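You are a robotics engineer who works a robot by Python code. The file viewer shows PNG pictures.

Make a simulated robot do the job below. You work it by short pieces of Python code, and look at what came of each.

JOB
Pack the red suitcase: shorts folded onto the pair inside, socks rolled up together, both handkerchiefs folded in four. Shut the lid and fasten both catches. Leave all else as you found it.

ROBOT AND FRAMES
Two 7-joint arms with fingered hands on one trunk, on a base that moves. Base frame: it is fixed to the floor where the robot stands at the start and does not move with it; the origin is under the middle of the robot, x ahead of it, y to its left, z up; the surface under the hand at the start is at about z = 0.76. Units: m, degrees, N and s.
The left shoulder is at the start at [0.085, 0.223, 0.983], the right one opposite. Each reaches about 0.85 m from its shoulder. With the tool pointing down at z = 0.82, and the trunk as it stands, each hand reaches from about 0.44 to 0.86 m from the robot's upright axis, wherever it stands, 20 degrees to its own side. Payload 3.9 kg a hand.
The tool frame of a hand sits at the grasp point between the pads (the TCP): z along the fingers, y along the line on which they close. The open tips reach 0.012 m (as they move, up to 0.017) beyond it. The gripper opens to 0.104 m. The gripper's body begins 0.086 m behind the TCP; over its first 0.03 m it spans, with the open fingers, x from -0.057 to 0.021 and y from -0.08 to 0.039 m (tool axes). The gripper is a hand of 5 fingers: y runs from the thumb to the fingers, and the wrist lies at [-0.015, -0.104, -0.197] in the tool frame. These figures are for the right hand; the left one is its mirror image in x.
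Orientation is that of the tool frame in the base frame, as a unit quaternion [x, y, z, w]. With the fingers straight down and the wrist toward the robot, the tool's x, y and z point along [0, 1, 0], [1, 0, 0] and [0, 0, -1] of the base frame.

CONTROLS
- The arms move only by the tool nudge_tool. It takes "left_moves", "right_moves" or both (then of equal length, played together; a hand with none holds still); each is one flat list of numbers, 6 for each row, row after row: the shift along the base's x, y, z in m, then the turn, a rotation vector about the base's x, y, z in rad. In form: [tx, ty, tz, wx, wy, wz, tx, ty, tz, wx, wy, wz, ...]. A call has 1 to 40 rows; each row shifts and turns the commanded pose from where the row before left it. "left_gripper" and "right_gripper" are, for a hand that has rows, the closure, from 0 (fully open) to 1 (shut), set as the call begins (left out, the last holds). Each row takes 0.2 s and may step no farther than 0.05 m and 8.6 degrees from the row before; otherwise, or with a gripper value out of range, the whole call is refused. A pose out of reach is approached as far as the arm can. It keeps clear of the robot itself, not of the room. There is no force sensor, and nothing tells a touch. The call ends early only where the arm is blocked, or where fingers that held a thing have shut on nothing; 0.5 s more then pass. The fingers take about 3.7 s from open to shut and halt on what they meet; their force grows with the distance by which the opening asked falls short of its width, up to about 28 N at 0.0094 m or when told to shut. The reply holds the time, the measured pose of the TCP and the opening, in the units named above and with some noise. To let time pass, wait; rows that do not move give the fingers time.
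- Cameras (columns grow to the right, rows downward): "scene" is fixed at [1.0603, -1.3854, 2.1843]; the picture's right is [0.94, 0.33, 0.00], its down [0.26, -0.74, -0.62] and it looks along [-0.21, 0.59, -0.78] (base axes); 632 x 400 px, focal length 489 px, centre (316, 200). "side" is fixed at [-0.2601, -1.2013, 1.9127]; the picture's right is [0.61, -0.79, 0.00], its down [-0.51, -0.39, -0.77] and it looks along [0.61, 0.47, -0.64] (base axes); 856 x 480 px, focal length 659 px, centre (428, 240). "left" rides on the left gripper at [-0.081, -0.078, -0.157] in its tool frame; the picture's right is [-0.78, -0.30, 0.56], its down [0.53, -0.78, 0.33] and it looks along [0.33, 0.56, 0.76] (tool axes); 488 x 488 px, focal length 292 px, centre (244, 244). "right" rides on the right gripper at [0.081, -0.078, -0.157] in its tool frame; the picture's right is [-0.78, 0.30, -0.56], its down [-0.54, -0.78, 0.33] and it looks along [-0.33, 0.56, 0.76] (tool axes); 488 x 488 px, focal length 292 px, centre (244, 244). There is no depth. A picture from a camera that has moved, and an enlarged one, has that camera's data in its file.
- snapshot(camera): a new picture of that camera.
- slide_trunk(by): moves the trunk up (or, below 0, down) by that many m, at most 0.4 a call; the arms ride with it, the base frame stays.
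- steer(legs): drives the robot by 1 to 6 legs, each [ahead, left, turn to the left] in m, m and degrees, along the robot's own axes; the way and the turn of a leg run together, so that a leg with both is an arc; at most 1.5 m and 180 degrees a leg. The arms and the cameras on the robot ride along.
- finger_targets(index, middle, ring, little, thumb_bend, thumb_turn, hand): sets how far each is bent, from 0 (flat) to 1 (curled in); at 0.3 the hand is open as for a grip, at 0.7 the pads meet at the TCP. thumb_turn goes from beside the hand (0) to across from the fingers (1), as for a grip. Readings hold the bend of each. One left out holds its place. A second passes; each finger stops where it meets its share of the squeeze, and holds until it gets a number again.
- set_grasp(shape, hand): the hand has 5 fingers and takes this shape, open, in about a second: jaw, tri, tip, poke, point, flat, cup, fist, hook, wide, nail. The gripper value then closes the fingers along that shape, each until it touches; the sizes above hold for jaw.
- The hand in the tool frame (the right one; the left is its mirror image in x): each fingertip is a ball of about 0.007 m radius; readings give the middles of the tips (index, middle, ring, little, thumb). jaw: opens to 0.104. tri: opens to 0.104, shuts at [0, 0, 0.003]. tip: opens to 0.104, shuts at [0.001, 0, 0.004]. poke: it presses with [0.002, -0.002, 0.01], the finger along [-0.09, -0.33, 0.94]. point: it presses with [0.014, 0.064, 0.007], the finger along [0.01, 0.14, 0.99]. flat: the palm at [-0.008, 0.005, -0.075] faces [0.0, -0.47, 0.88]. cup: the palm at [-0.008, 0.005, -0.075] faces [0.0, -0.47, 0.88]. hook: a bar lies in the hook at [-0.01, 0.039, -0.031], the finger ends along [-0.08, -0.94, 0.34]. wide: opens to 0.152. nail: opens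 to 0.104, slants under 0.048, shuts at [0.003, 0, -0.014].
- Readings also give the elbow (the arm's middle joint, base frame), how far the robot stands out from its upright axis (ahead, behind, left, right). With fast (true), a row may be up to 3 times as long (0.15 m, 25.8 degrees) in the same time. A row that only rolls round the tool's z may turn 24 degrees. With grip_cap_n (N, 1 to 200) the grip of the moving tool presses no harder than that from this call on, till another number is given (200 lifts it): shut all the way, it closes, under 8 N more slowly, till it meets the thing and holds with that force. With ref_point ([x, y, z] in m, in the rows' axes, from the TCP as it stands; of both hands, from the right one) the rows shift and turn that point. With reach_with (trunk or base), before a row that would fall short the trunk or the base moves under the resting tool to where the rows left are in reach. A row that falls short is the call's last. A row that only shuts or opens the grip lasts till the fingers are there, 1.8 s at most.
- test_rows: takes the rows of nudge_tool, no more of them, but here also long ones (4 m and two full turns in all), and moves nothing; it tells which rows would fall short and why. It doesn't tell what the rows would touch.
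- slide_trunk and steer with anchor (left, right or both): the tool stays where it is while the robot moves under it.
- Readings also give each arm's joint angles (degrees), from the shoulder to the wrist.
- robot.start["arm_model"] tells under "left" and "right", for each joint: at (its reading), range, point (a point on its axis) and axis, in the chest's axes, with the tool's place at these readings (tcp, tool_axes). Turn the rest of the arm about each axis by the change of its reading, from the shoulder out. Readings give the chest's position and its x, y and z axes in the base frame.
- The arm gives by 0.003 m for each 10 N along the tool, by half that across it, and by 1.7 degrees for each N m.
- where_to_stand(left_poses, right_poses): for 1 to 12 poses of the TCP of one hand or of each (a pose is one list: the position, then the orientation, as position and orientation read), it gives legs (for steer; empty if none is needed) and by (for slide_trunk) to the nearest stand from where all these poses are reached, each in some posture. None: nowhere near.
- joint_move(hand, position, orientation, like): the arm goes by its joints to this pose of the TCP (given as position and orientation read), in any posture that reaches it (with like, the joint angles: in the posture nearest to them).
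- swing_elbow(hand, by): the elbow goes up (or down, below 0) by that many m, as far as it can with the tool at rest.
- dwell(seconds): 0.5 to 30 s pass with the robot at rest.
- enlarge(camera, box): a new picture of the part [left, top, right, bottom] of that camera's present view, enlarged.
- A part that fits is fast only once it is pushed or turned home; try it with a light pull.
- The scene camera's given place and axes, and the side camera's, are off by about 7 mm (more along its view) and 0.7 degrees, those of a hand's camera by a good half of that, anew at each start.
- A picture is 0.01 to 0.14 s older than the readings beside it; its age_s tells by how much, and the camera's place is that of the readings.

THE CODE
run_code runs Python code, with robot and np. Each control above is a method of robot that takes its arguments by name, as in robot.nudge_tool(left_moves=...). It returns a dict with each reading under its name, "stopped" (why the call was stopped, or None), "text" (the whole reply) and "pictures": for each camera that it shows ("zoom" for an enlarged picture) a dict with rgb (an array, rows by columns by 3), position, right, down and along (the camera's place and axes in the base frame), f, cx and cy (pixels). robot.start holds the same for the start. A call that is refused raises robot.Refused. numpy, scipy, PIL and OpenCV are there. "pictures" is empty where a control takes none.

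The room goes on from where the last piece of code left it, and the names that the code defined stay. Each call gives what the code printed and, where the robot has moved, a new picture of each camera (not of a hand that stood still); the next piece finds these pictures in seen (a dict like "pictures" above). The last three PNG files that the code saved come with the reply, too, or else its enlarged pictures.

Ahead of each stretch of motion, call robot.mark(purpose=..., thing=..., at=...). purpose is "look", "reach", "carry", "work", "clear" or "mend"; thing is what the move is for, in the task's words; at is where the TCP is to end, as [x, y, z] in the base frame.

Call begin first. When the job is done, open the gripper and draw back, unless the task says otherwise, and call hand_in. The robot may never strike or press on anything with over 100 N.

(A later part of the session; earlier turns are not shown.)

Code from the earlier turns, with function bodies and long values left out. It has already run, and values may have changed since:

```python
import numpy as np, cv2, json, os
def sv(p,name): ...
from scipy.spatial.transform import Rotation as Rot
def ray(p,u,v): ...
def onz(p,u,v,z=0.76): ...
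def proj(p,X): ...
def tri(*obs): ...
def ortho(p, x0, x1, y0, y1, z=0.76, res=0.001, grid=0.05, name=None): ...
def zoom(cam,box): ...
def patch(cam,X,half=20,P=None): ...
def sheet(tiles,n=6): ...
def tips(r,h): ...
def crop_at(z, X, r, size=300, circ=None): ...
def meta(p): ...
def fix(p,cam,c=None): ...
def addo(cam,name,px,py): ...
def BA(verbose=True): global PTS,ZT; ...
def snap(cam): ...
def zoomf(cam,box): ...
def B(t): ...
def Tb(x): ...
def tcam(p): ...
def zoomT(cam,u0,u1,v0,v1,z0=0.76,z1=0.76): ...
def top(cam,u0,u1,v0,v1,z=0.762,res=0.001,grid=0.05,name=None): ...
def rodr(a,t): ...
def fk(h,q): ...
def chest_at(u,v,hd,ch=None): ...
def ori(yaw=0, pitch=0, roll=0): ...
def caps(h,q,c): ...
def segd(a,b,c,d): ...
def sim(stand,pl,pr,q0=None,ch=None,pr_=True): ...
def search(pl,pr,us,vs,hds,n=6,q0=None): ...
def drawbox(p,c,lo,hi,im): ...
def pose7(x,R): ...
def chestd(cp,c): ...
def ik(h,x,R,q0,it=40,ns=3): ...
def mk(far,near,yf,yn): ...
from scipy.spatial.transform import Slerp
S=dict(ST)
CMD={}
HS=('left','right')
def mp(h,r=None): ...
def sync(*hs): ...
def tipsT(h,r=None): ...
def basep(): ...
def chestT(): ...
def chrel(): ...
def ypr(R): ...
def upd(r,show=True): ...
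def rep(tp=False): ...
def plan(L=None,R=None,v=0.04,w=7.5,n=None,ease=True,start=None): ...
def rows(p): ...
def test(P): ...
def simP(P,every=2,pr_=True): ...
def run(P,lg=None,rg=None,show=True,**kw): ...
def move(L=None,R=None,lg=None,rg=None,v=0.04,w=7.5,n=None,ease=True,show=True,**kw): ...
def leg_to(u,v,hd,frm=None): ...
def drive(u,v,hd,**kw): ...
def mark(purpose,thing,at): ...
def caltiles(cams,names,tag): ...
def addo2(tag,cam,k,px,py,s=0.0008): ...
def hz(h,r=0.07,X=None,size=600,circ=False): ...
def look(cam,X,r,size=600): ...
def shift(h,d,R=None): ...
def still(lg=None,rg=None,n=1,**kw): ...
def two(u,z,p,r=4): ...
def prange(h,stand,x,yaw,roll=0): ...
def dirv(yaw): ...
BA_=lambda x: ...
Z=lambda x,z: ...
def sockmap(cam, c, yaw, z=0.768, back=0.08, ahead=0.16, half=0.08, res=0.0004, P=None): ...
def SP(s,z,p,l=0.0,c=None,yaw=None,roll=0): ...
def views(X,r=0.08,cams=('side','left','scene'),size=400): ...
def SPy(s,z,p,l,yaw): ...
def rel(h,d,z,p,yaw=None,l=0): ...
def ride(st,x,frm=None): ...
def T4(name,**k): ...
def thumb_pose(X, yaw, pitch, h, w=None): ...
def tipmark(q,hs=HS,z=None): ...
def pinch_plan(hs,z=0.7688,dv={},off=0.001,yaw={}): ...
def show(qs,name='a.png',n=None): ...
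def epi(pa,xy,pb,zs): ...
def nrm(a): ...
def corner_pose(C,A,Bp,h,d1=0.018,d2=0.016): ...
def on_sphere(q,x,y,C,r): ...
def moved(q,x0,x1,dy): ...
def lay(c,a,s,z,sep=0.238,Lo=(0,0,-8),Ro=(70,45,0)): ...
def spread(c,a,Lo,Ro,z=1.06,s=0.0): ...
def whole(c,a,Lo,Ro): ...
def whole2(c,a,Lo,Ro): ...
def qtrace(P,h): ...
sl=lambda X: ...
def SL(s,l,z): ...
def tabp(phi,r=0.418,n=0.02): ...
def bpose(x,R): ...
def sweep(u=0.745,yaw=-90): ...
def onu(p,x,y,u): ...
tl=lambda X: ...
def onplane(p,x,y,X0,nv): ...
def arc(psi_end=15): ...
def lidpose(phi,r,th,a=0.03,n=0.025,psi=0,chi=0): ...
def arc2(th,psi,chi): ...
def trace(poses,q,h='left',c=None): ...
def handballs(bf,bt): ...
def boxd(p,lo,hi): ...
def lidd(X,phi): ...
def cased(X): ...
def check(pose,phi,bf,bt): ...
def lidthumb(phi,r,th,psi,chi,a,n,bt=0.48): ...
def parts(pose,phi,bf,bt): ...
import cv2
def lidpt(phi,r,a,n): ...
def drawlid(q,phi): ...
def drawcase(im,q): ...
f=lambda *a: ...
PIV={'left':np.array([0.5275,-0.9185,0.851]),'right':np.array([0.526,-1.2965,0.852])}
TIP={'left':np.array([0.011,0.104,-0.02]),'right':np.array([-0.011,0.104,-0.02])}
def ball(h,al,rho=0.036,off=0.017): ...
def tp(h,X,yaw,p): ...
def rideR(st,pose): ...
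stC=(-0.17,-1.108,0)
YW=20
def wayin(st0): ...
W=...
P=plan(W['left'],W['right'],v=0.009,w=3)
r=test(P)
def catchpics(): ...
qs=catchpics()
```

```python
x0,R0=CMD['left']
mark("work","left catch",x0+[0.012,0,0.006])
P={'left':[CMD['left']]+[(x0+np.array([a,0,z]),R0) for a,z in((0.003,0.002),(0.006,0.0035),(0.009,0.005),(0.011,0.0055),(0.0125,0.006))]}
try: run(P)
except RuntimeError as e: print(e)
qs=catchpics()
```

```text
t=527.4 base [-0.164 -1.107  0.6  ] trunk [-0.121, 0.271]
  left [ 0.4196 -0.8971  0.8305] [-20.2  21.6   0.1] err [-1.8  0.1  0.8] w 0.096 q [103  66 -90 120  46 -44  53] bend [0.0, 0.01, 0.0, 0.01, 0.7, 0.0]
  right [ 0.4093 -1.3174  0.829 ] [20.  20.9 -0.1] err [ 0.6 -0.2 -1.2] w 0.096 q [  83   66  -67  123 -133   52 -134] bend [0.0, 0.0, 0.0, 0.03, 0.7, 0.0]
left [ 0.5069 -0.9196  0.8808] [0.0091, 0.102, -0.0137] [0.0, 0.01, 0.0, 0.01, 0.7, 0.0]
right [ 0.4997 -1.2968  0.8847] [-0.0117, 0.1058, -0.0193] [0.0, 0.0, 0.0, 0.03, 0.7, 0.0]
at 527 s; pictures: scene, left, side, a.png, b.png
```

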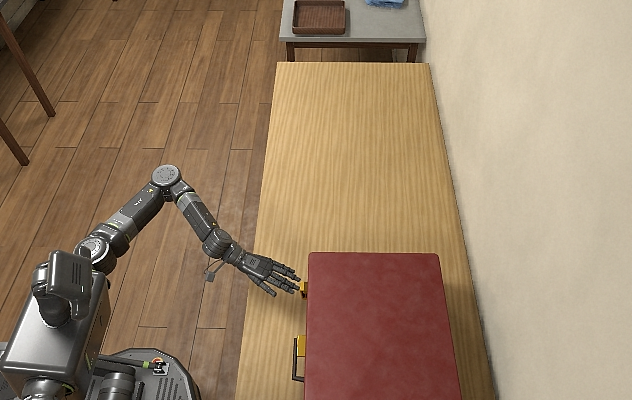

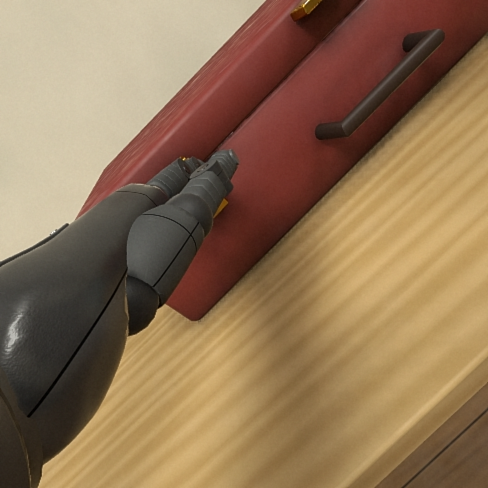

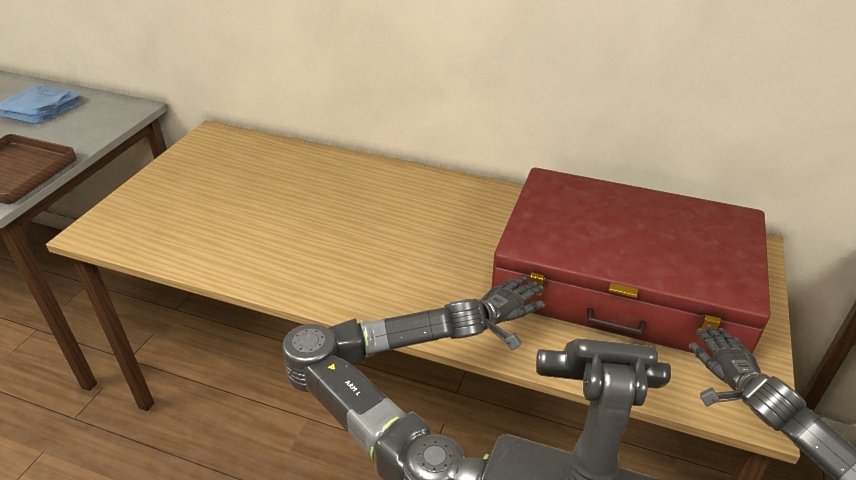

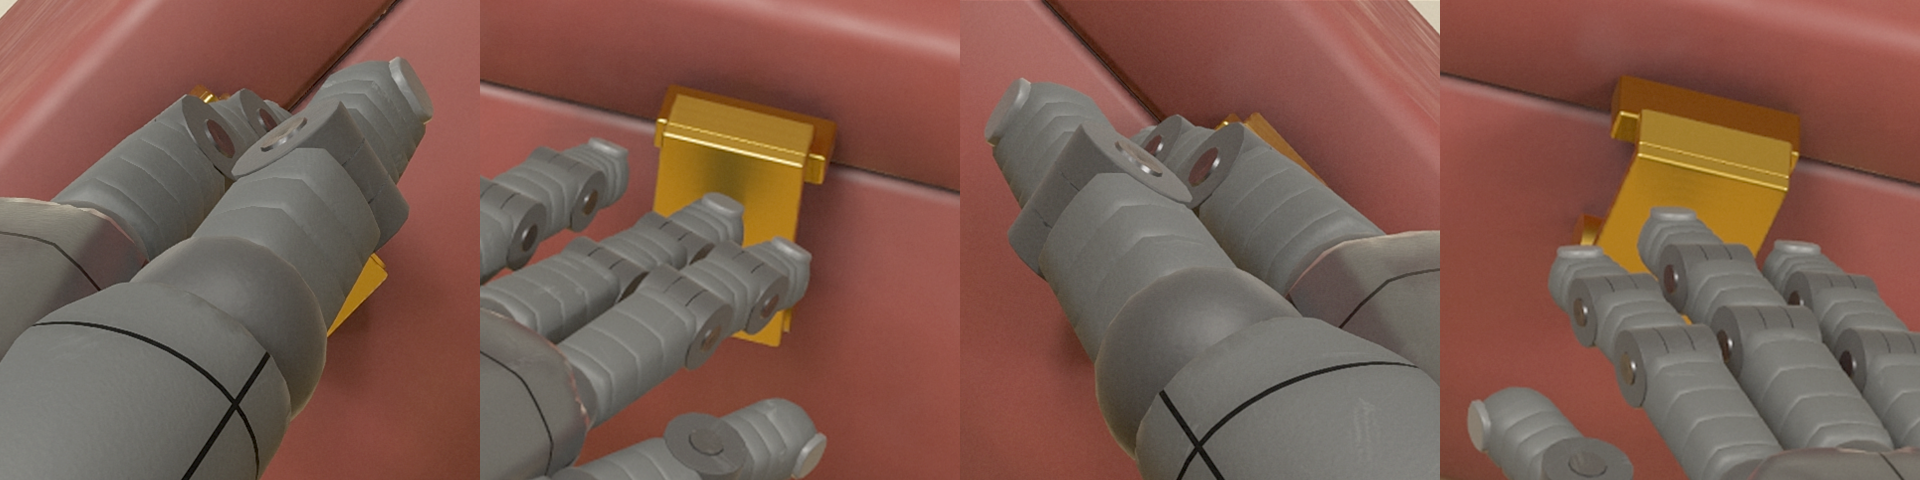

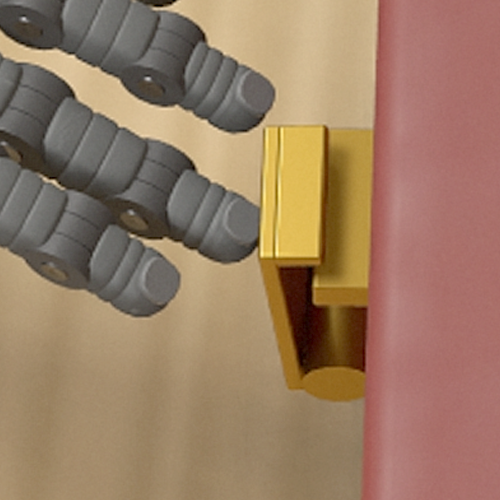

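```python
x0,R0=CMD['left']
P={'left':[CMD['left']]+[(x0+np.array([a,0,z]),R0) for a,z in((0.002,-0.0005),(0.004,-0.001),(0.006,-0.0015))]}
try: run(P)
except RuntimeError as e: print(e)
qs=catchpics()
```

```text
t=528.5 base [-0.164 -1.107  0.6  ] trunk [-0.121, 0.271]
  left [ 0.422  -0.8974  0.8285] [-20.4  22.2   0.2] err [-5.4 -0.2  0.3] w 0.096 q [102  66 -90 119  45 -43  53] bend [0.0, 0.02, 0.0, 0.0, 0.7, 0.0]
  right [ 0.4083 -1.3171  0.8297] [20.1 20.9 -0.1] err [-0.4 -0.  -0.5] w 0.096 q [  83   66  -67  123 -133   52 -134] bend [0.0, 0.0, 0.0, 0.02, 0.7, 0.0]
left [ 0.5086 -0.9198  0.8849] [0.0094, 0.1037, -0.0186] [0.0, 0.02, 0.0, 0.0, 0.7, 0.0]
right [ 0.4987 -1.2964  0.8855] [-0.0117, 0.1058, -0.0193] [0.0, 0.0, 0.0, 0.02, 0.7, 0.0]
at 529 s; pictures: scene, side, a.png, b.png
```

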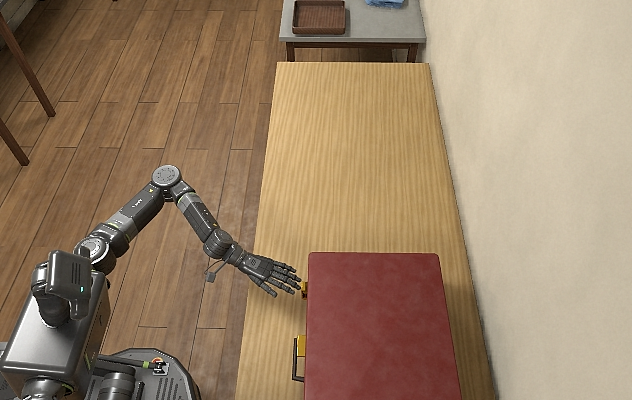

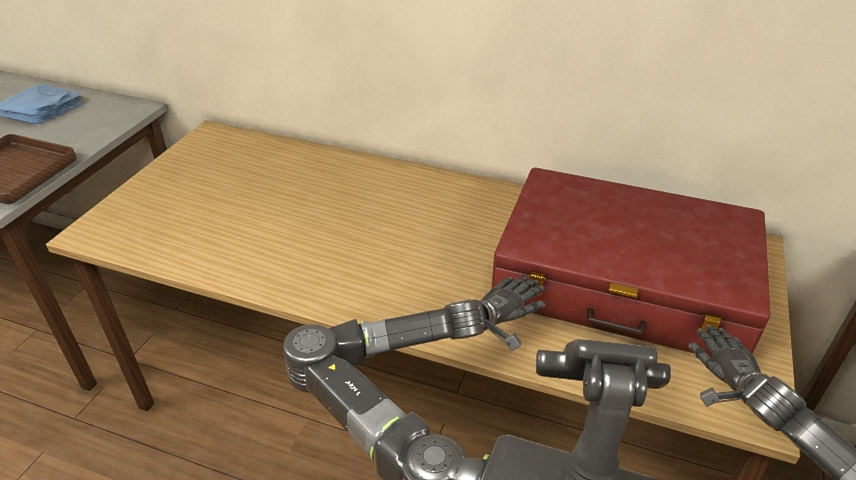

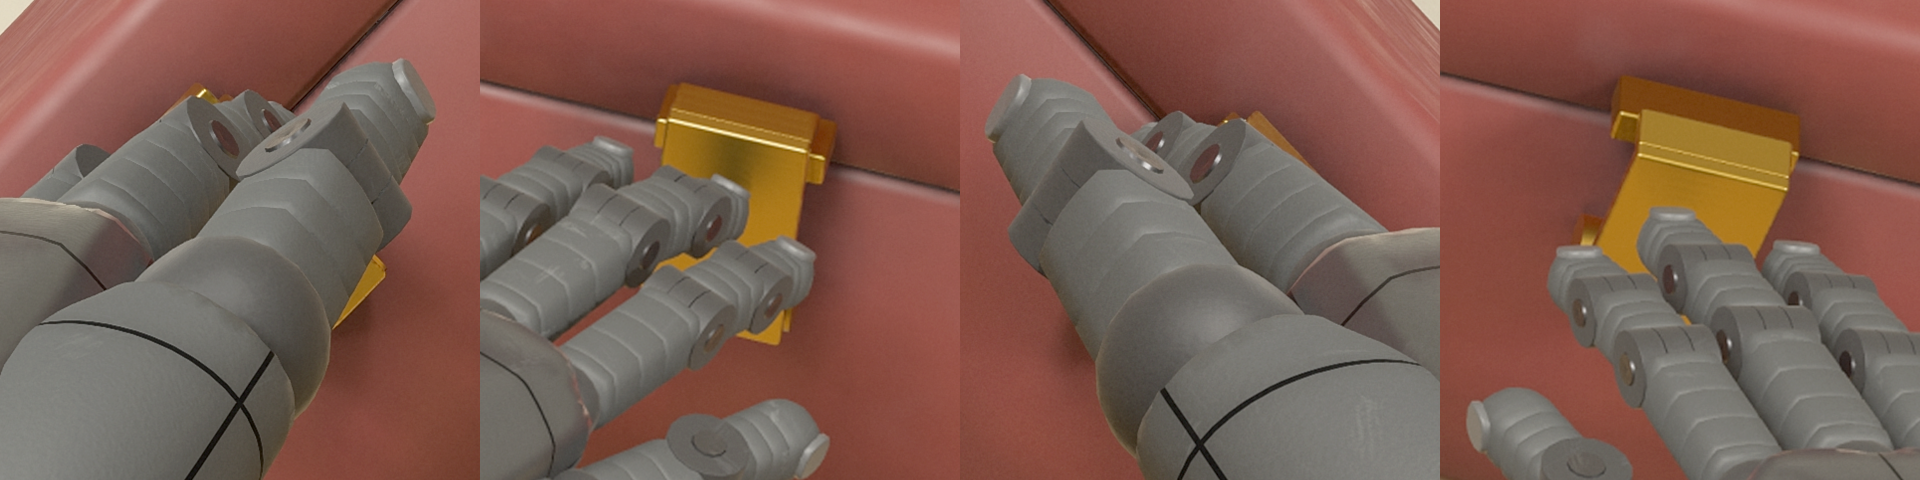

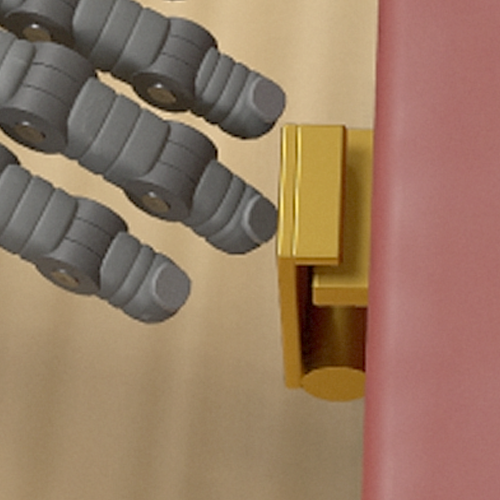

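```python
def flap_angle():
    X=PIV['left']+[-0.008,-0.015,0.025];q=look('scene',X,0.035,900);s=look('side',PIV['left']+[-0.008,0,0.03],0.035,900)
    im=np.ascontiguousarray(q['rgb']).copy()
    for u in(0.515,0.52,0.525):
        a=proj(q,np.array([u,-0.934,0.845]));b=proj(q,np.array([u,-0.934,0.905]));cv2.line(im,(int(a[0]),int(a[1])),(int(b[0]),int(b[1])),(0,255,255),1)
    show([im,s],'a.png');return q,s
fq,fs=flap_angle()
```

```text
at 529 s; pictures: a.png
```

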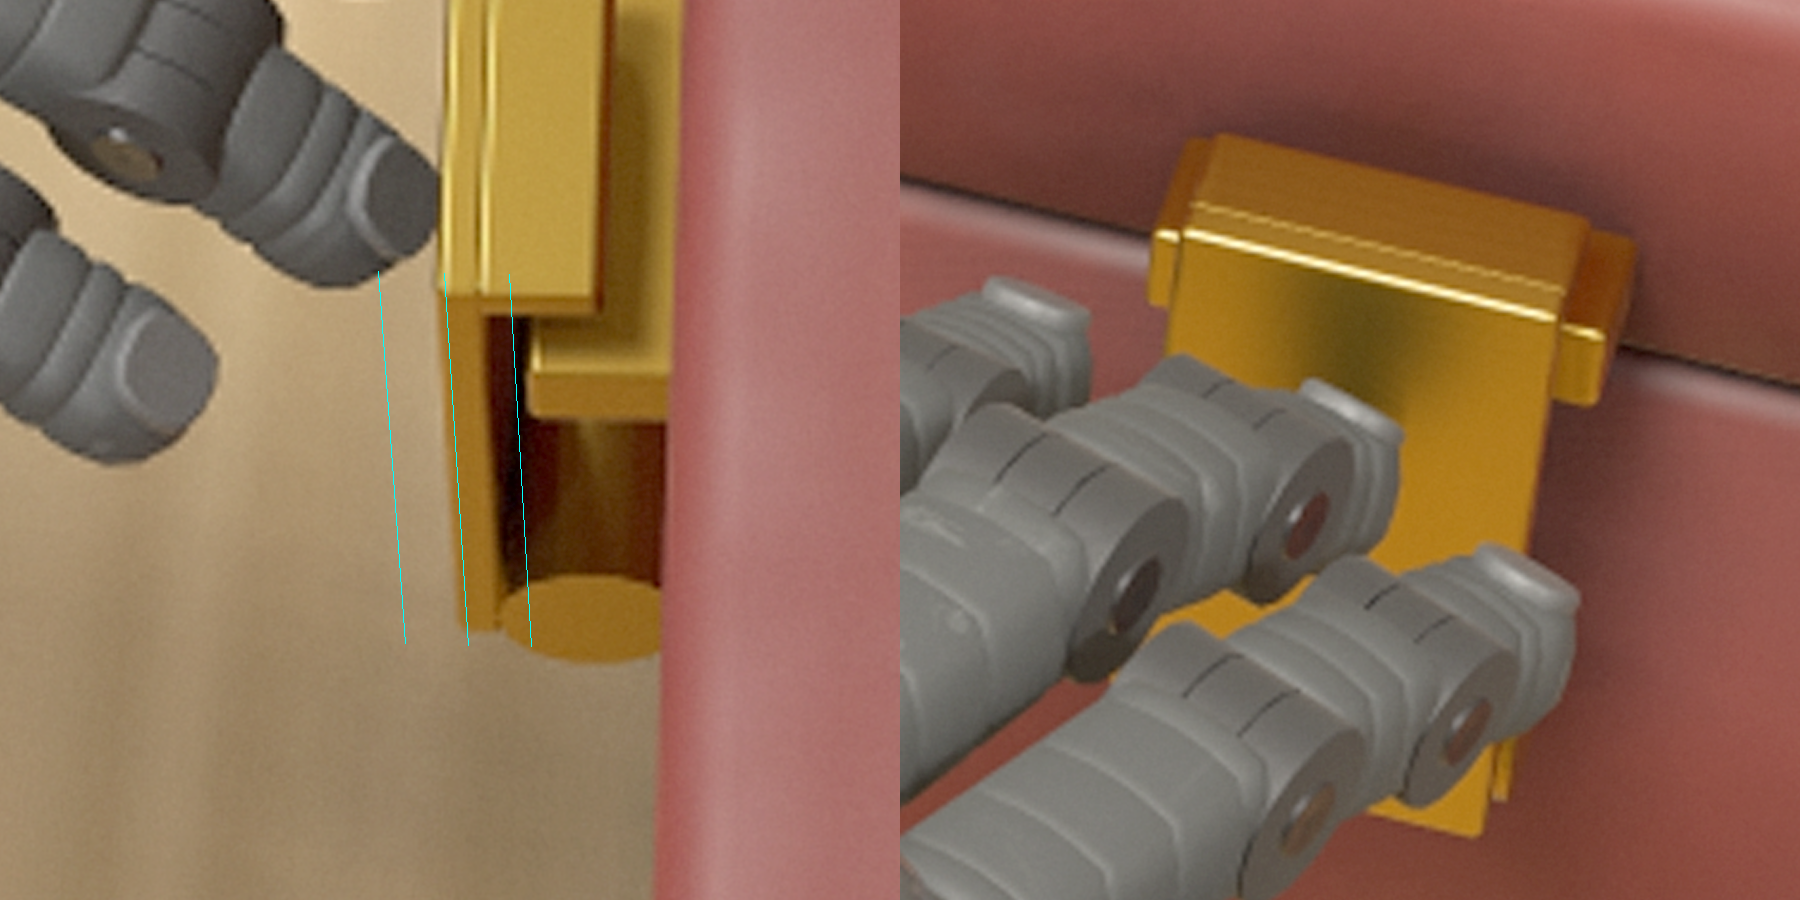

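```python
xl,Rl=CMD['left'];xr,Rr=CMD['right']
mark("work","right catch",xr+[0.016,0,0.002])
dl=[0.004,0.009,0.016,0.024,0.031,0.036,0.038]
dr=[(0.003,0.001),(0.006,0.002),(0.009,0.002),(0.0115,0.002),(0.0135,0.0015),(0.015,0.001),(0.0165,0.001)]
P={'left':[CMD['left']]+[(xl+np.array([-a,0.2*a,0]),Rl) for a in dl],'right':[CMD['right']]+[(xr+np.array([a,0,z]),Rr) for a,z in dr]}
try: run(P)
except RuntimeError as e: print(e)
qs=catchpics()
fq,fs=flap_angle()
s2=look('side',PIV['right']+[-0.008,0,0.03],0.035,900);show([fs,s2],'c.png')
```

```text
t=531.3 base [-0.163 -1.107  0.6  ] trunk [-0.121, 0.271]
  left [ 0.3896 -0.8897  0.8282] [-20.2  20.9   0.1] err [ 0.3 -0.1  0. ] w 0.096 q [104  70 -91 126  45 -45  54] bend [0.0, 0.0, 0.0, 0.0, 0.7, 0.0]
  right [ 0.4213 -1.3161  0.8293] [20.9 21.4 -0.4] err [-3.9  1.  -1.9] w 0.096 q [  84   65  -67  120 -133   50 -136] bend [0.0, 0.01, 0.0, 0.02, 0.7, 0.0]
left [ 0.479  -0.9108  0.8842] [0.011, 0.1052, -0.0197] [0.0, 0.0, 0.0, 0.0, 0.7, 0.0]
right [ 0.5087 -1.2927  0.8817] [-0.0094, 0.1029, -0.0158] [0.0, 0.01, 0.0, 0.02, 0.7, 0.0]
at 531 s; pictures: scene, right, left, side, b.png, a.png, c.png
```

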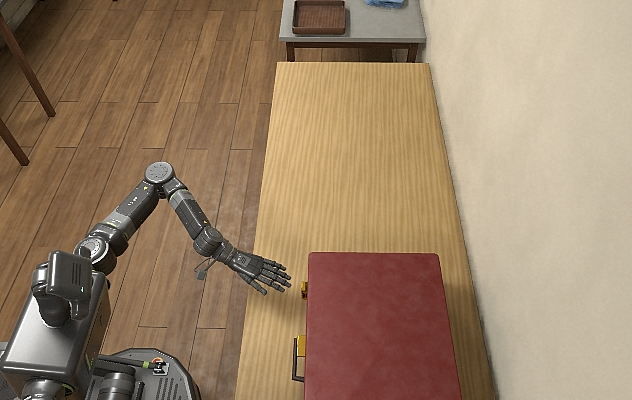

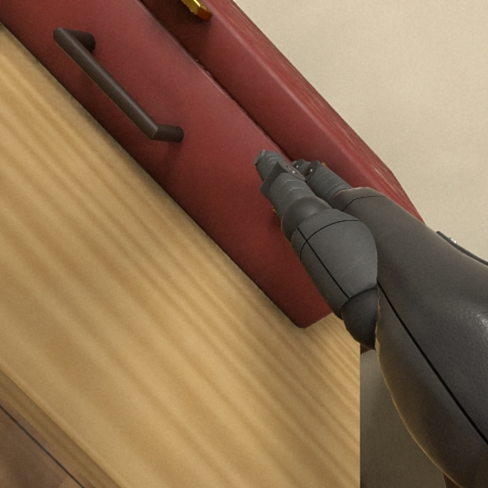

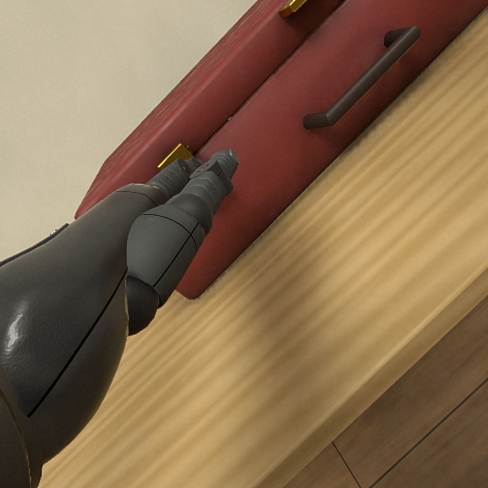

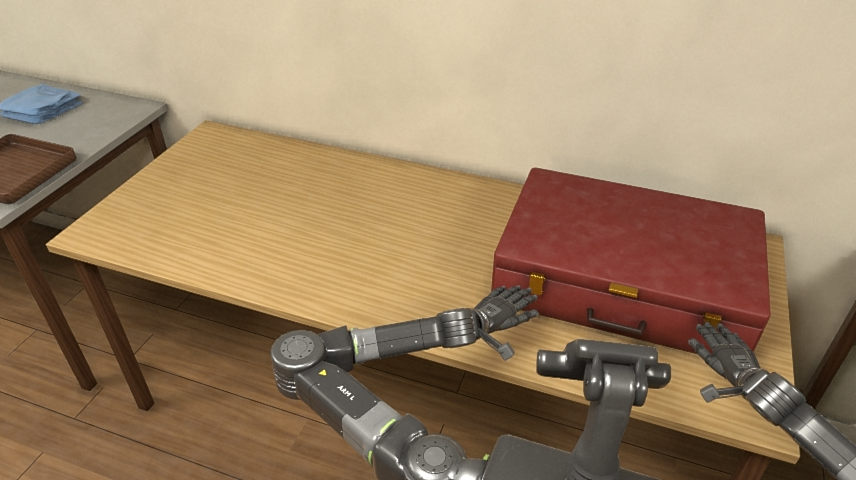

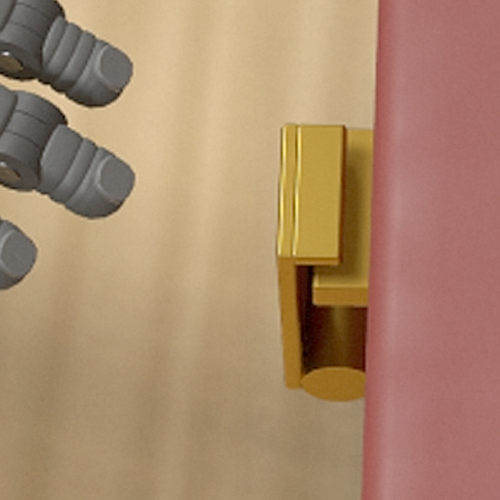

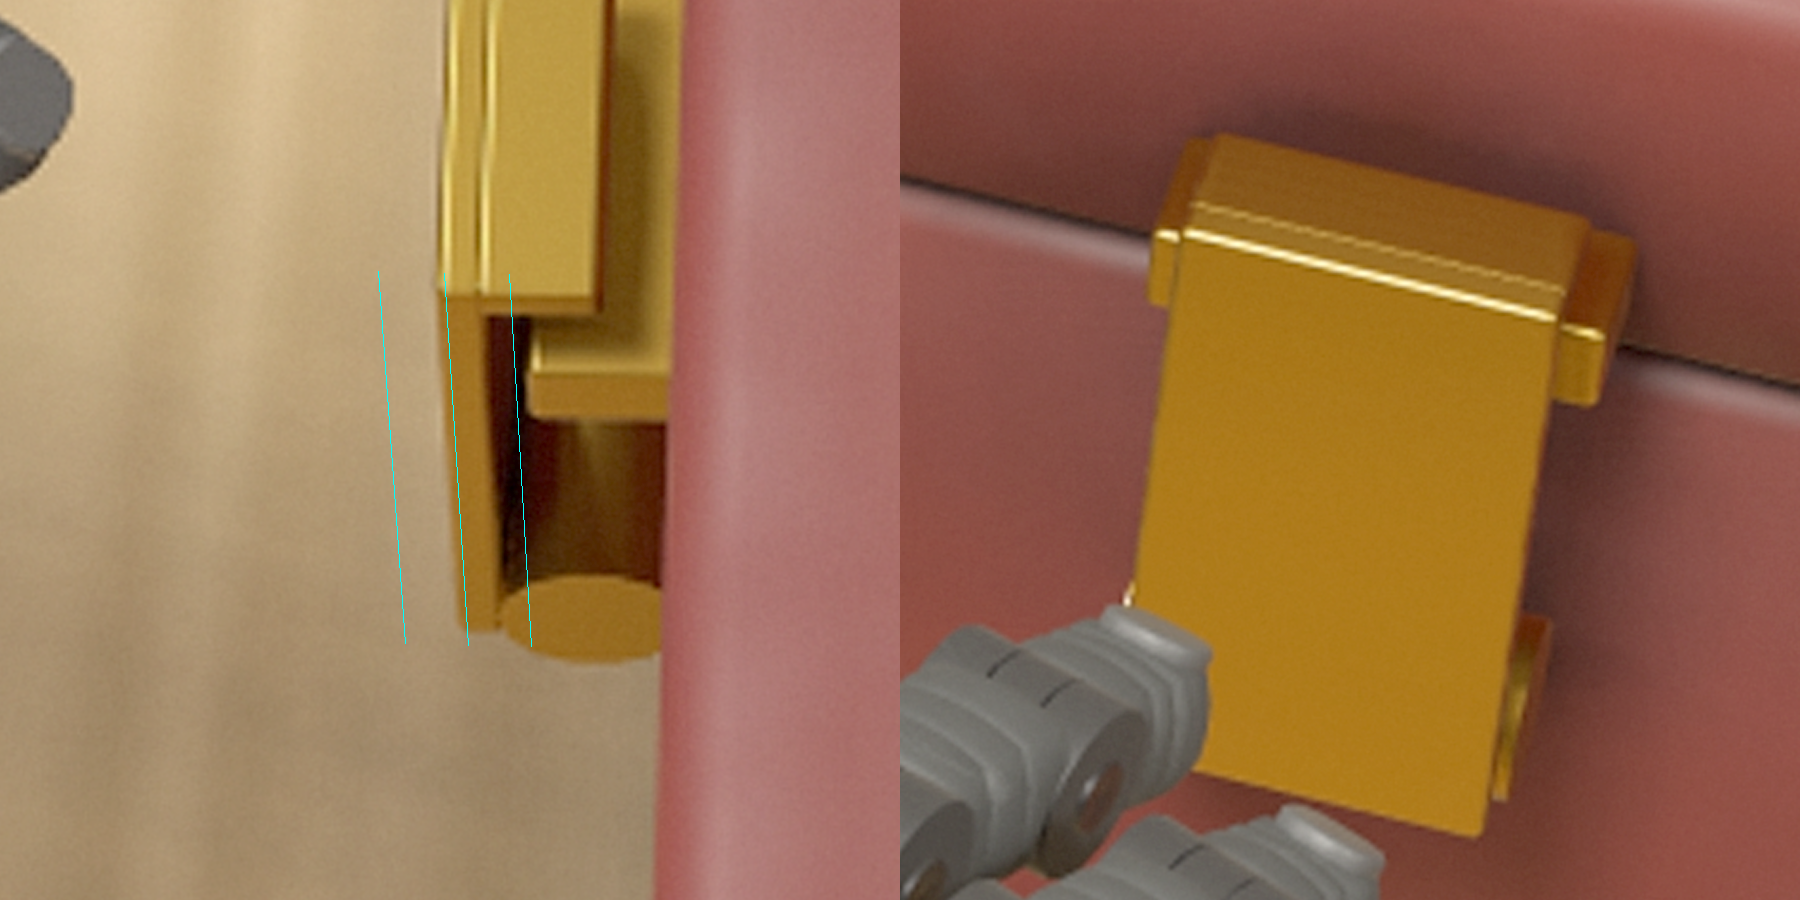

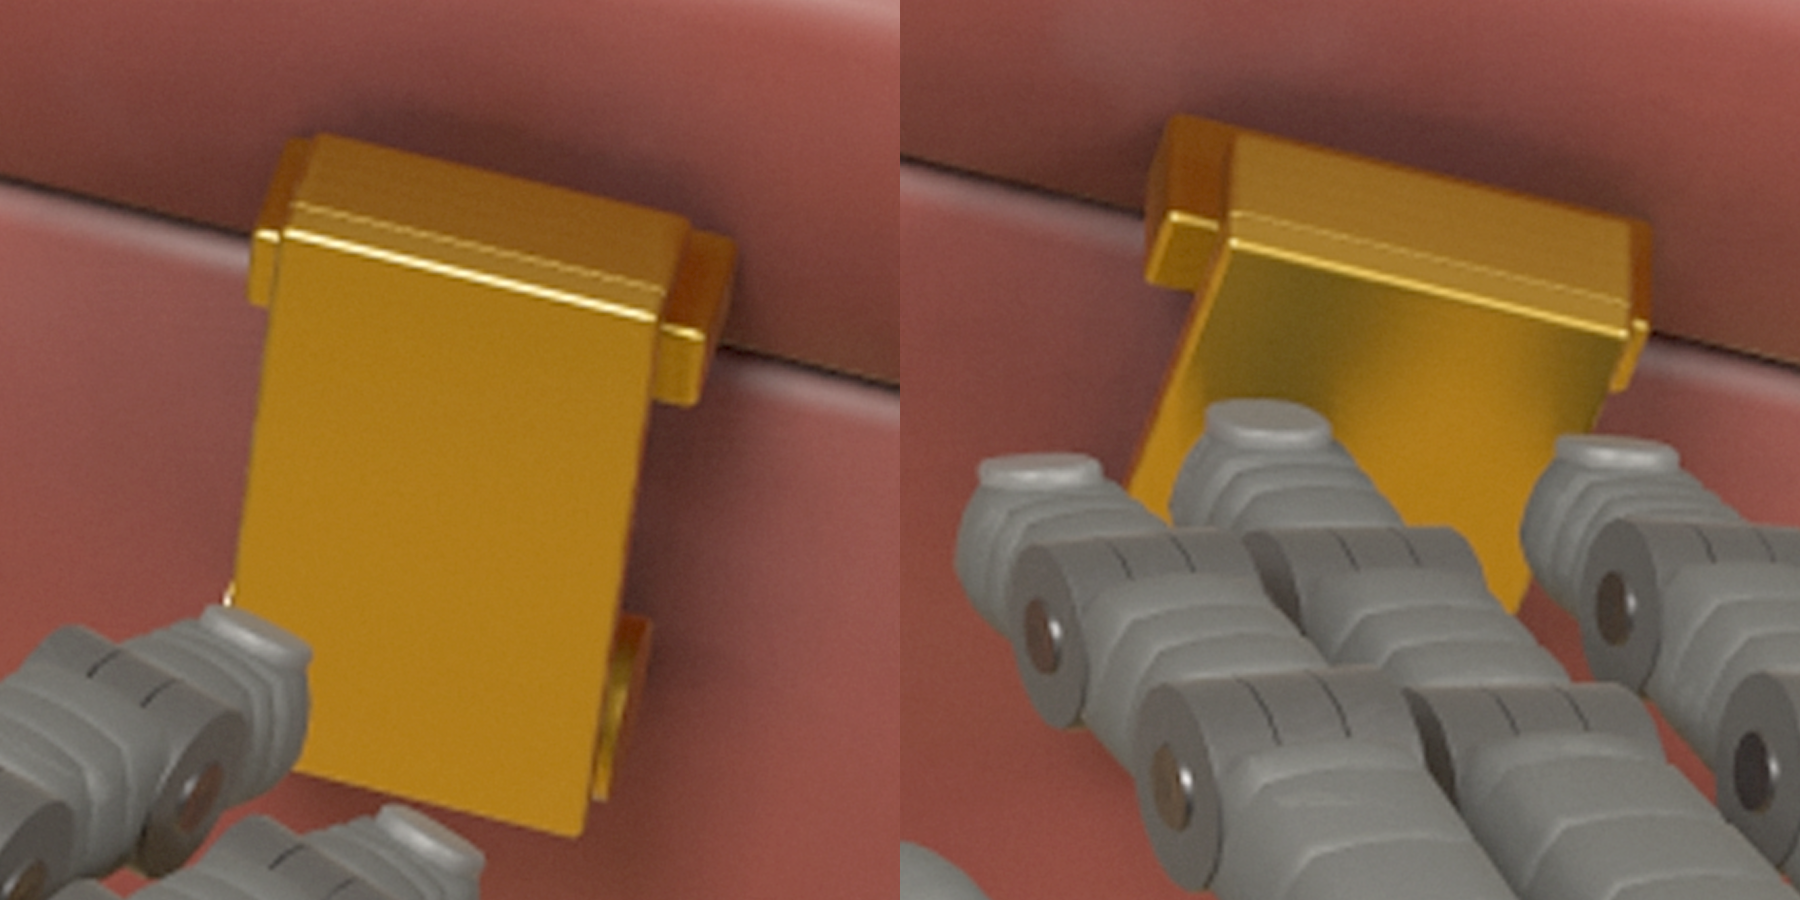

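```python
xr,Rr=CMD['right']
P={'right':[CMD['right']]+[(xr+np.array([a,-0.3*a,0]),Rr) for a in(0.0015,0.003,0.0045)]}
try: run(P)
except RuntimeError as e: print(e)
print(np.round(tipsT('right')[1],4),S['right_fingertips'][1])
s1=look('side',PIV['left']+[-0.008,0,0.03],0.035,900);s2=look('side',PIV['right']+[-0.008,0,0.03],0.035,900);show([s1,s2],'c.png')
```

```text
t=532.6 base [-0.164 -1.107  0.5  ] trunk [-0.121, 0.271]
  left [ 0.3887 -0.8901  0.8285] [-20.2  20.9   0.1] err [-0.6 -0.5  0.3] w 0.096 q [104  70 -91 126  45 -45  54] bend [0.0, 0.0, 0.0, 0.0, 0.7, 0.0]
  right [ 0.424  -1.3178  0.8302] [21.  21.9 -0.6] err [-5.7  0.7 -1. ] w 0.096 q [  84   65  -67  120 -133   50 -136] bend [0.0, 0.02, 0.0, 0.02, 0.7, 0.0]
[ 0.5112 -1.2942  0.8857] [-0.0095, 0.1041, -0.0179]
at 533 s; pictures: scene, right, side, c.png
```

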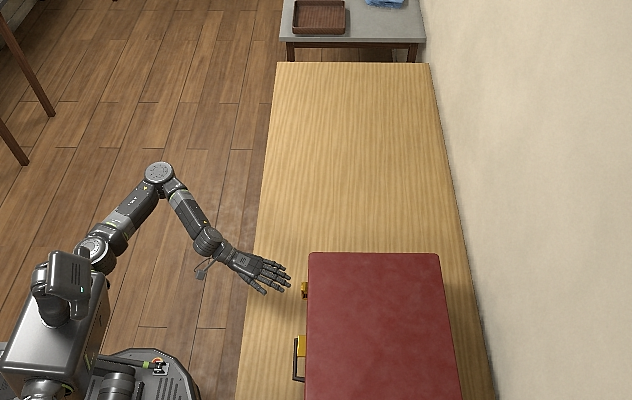

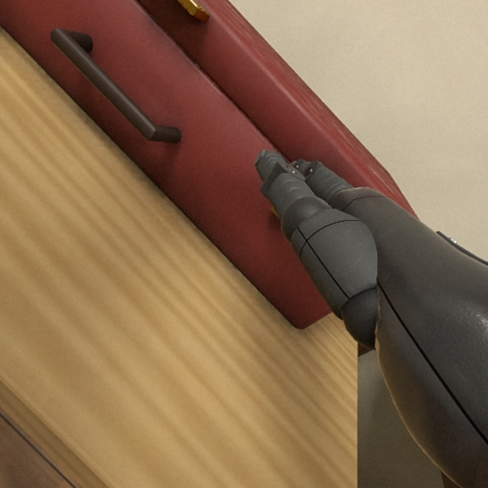

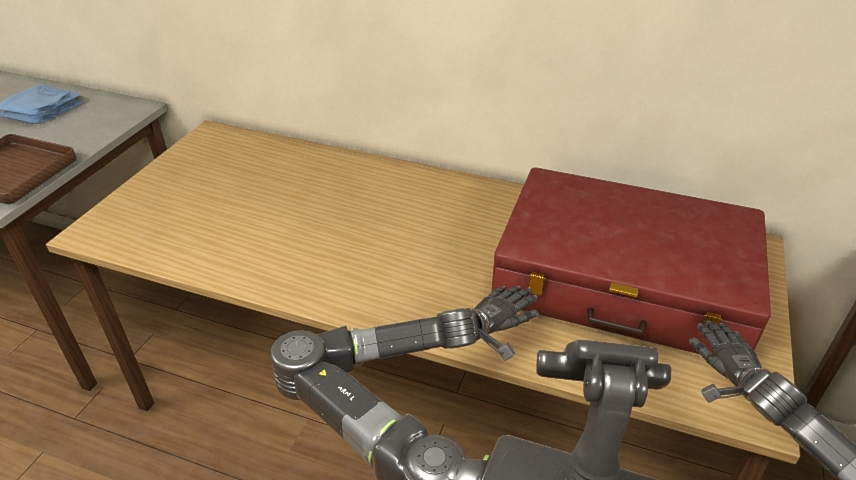

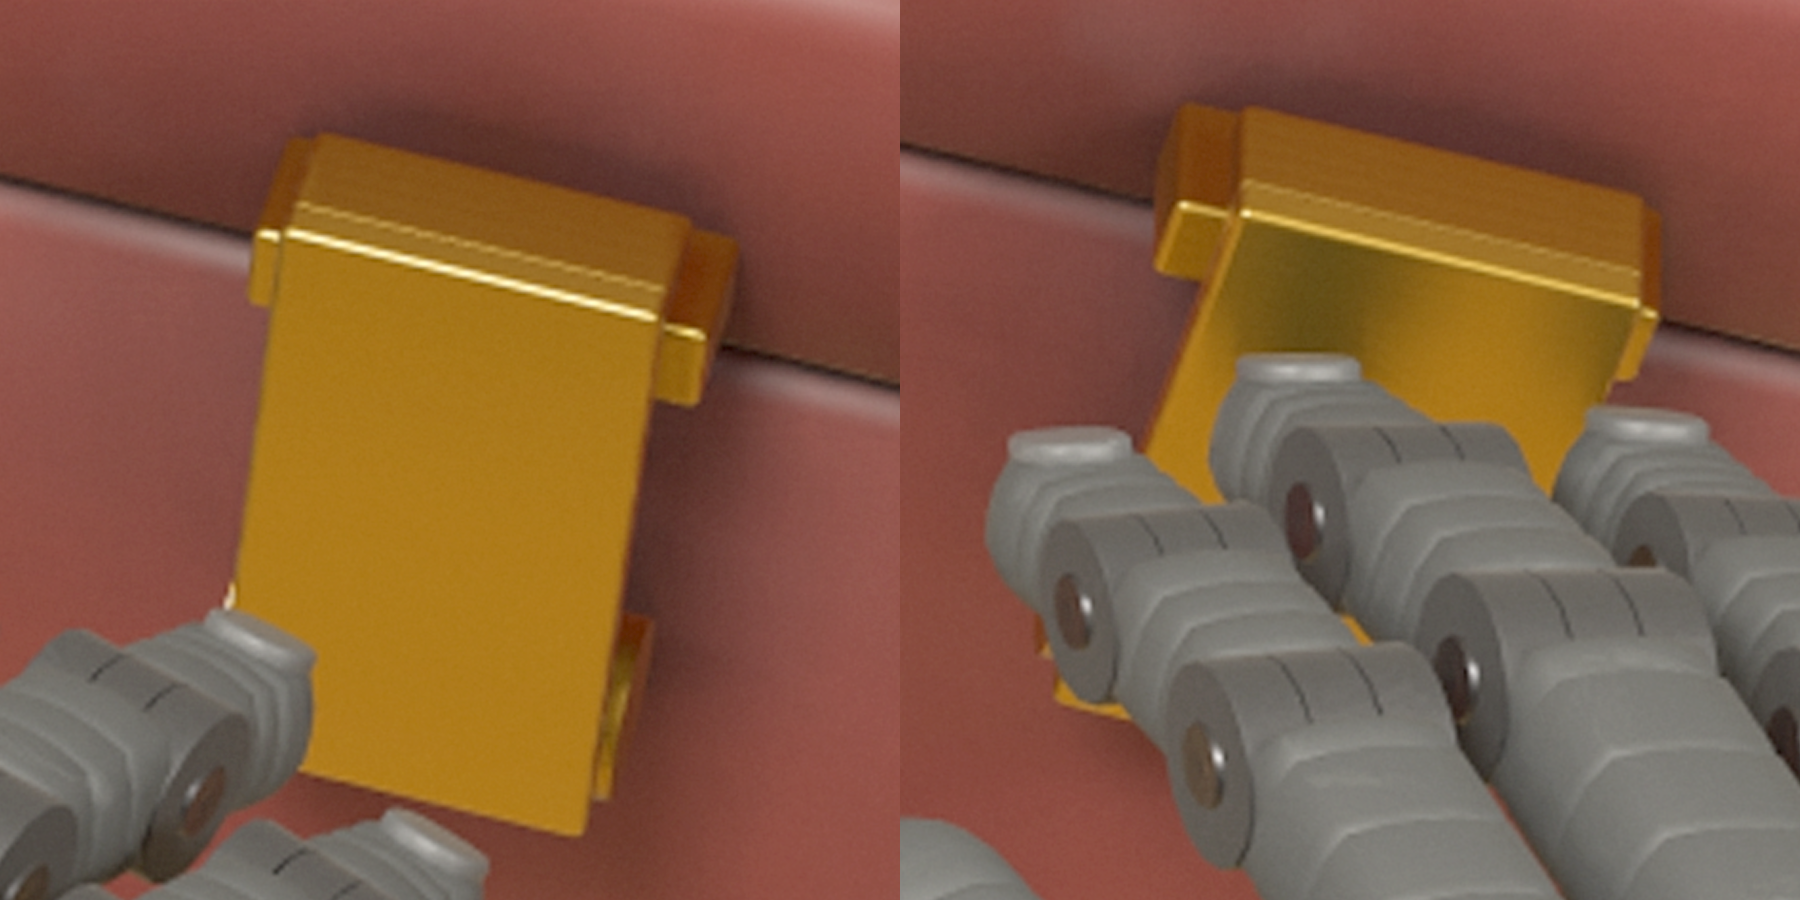

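```python
xl,Rl=CMD['left'];xr,Rr=CMD['right']
El=(np.array([0.30,-0.80,0.86]),ori(-12,10,0));Er=(np.array([0.30,-1.415,0.86]),ori(12,10,0))
P=plan([(xl+[-0.025,0.015,0.004],Rl),El],[(xr+[-0.04,-0.012,0.003],Rr),Er],v=0.025,w=5)
print(np.round(simP(P,2,False),3))
r=test(P)
if r['text'].startswith('every'):
    mark("clear","catches",Er[0])
    run(P)
s1=look('side',PIV['left']+[-0.008,0,0.03],0.04,480);s2=look('side',PIV['right']+[-0.008,0,0.03],0.04,480)
try:
    l1=look('left',PIV['left']+[-0.008,0,0.03],0.04,480);l2=look('right',PIV['right']+[-0.008,0,0.03],0.04,480);show([s1,l1,s2,l2],'a.png')
except Exception as e: print(e);show([s1,s2],'a.png')
show([look('side',[0.7,-1.11,0.85],0.36,1000)],'b.png')
```

```text
[0.    0.311 0.191]
every row is in reach
left fingertips at the last pose, as now bent (base frame): [[0.618, -0.676, 0.901], [0.626, -0.652, 0.898], [0.616, -0.631, 0.901], [0.589, -0.612, 0.91], [0.578, -0.708, 0.916]]
right fingertips at the last pose, as now bent (base frame): [[0.786, -1.205, 0.9], [0.805, -1.219, 0.895], [0.808, -1.242, 0.899], [0.797, -1.274, 0.904], [0.734, -1.201, 0.915]]
t=535.2 base [-0.163 -1.107  0.6  ] trunk [-0.121, 0.271]
  left [ 0.3002 -0.8004  0.8592] [-12.   10.3  -0.1] err [ 0.2 -0.4 -0.8] w 0.096 q [111  89 -85 134  70 -59  39] bend [0.0, 0.0, 0.0, 0.0, 0.7, 0.0]
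  right [ 0.3006 -1.4157  0.859 ] [12.   9.9  0.2] err [ 0.6 -0.7 -1. ] w 0.096 q [  86   90  -60  135 -110   59 -141] bend [0.0, 0.0, 0.0, 0.02, 0.7, 0.0]
at 535 s; pictures: scene, right, left, side, a.png, b.png
```

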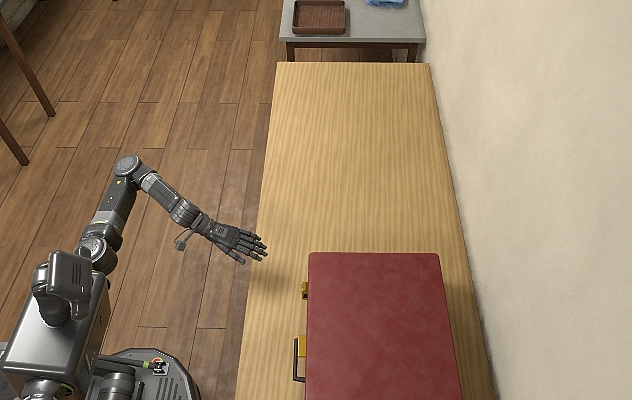

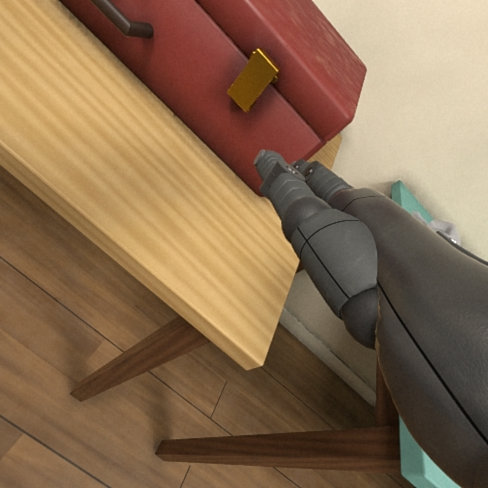

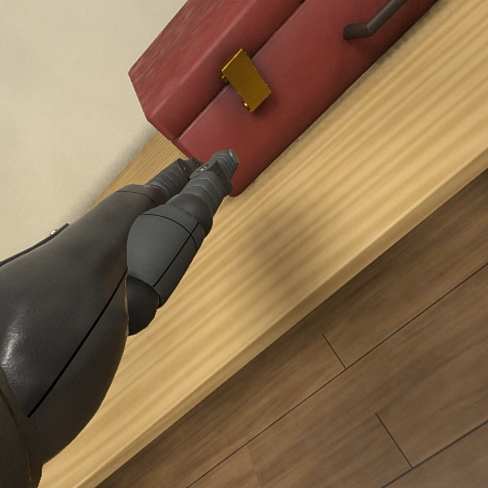

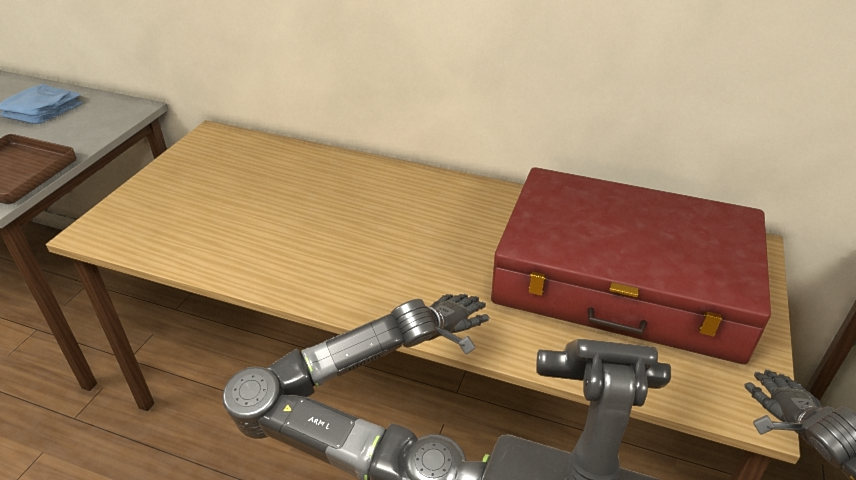

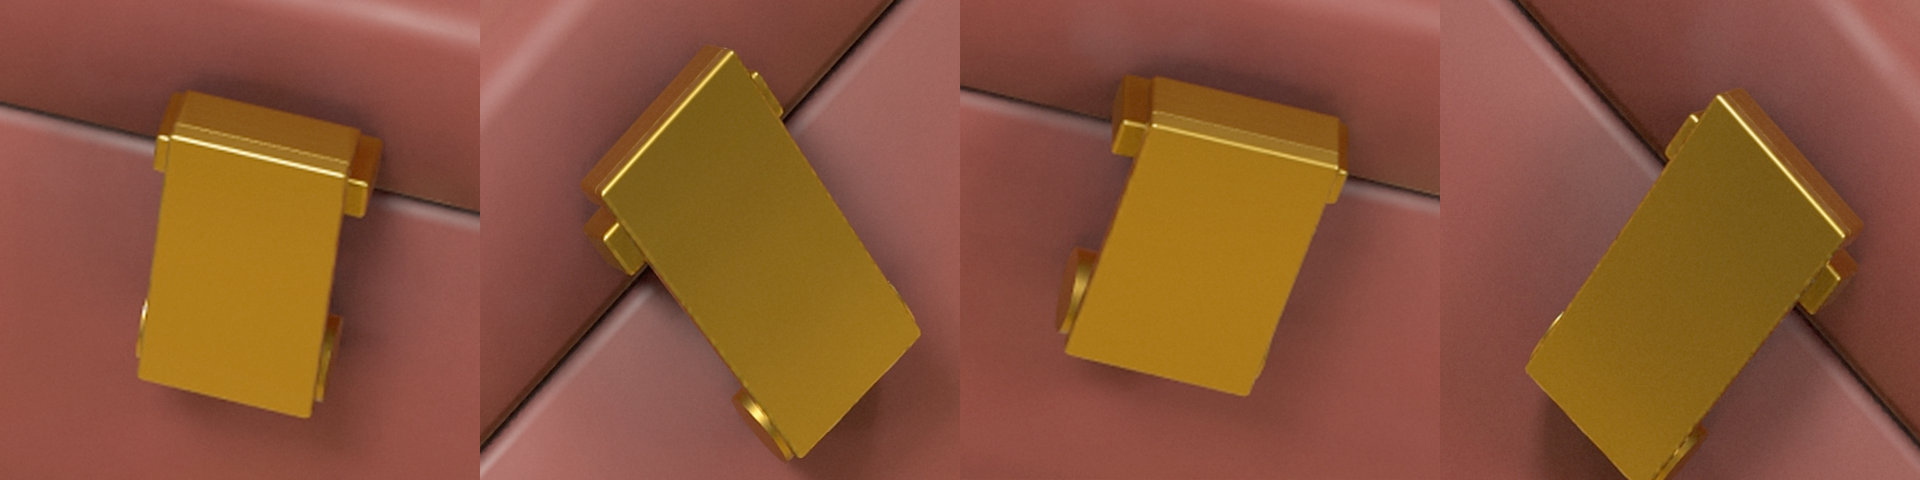

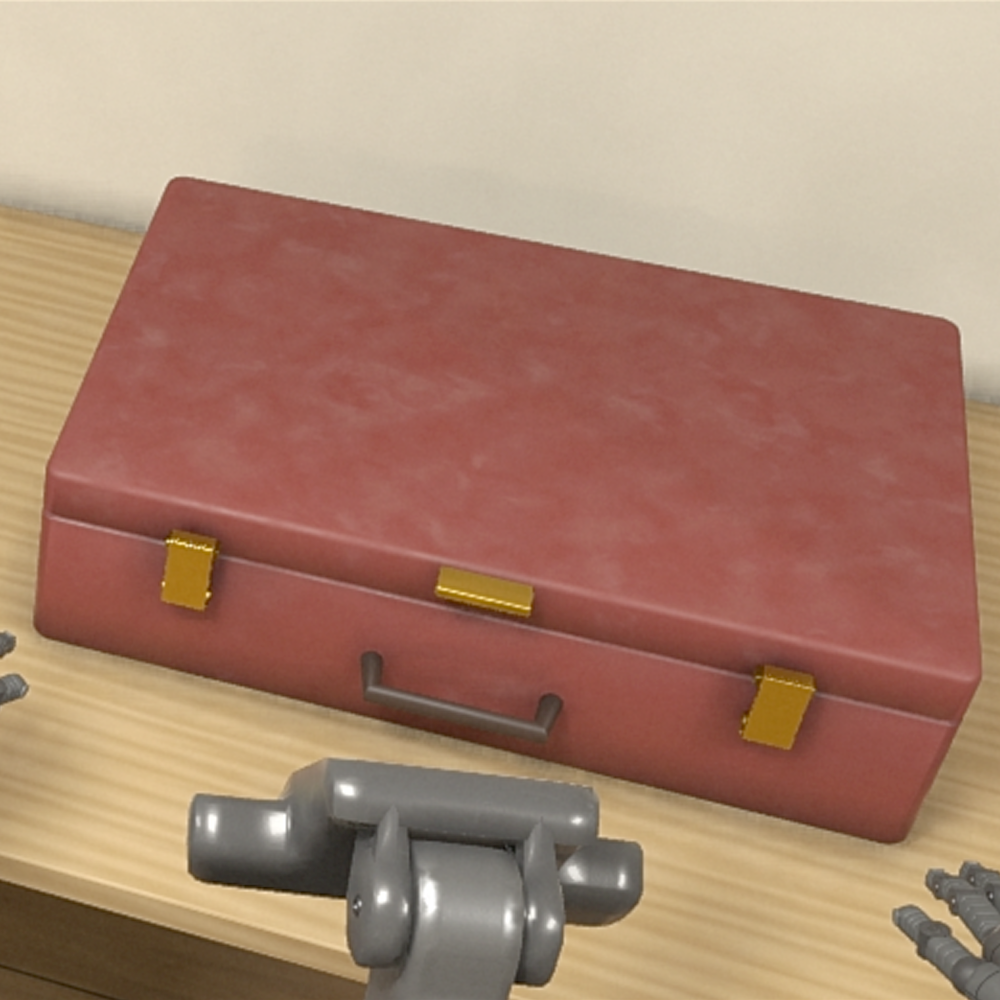

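```python
for nm,a_,b_ in(('L left',((s1,171,137),(l1,123,195)),((s1,139,379),(l1,320,458))),('L right',((s1,344,177),(l1,251,52)),((s1,310,417),(l1,440,334))),('R left',((s2,191,126),(l2,280,96)),((s2,106,353),(l2,86,371)))):
    t=tri(*a_)[0];b=tri(*b_)[0];print(nm,np.round(t,4),np.round(b,4),round(np.degrees(np.arctan2(t[2]-b[2],b[0]-t[0])),1))
p0=robot.start['pictures'];show([p0['side']['rgb'],snap('side')['rgb'],p0['scene']['rgb'],snap('scene')['rgb']],'a.png',n=2)
```

```text
L left [ 0.5177 -0.9062  0.9006] [ 0.5167 -0.9062  0.8463] 91.1
L right [ 0.5173 -0.9351  0.9011] [ 0.5174 -0.9354  0.8462] 90.0
R left [ 0.5257 -1.2856  0.8986] [ 0.5269 -1.2856  0.8421] 88.8
at 535 s; pictures: a.png
```

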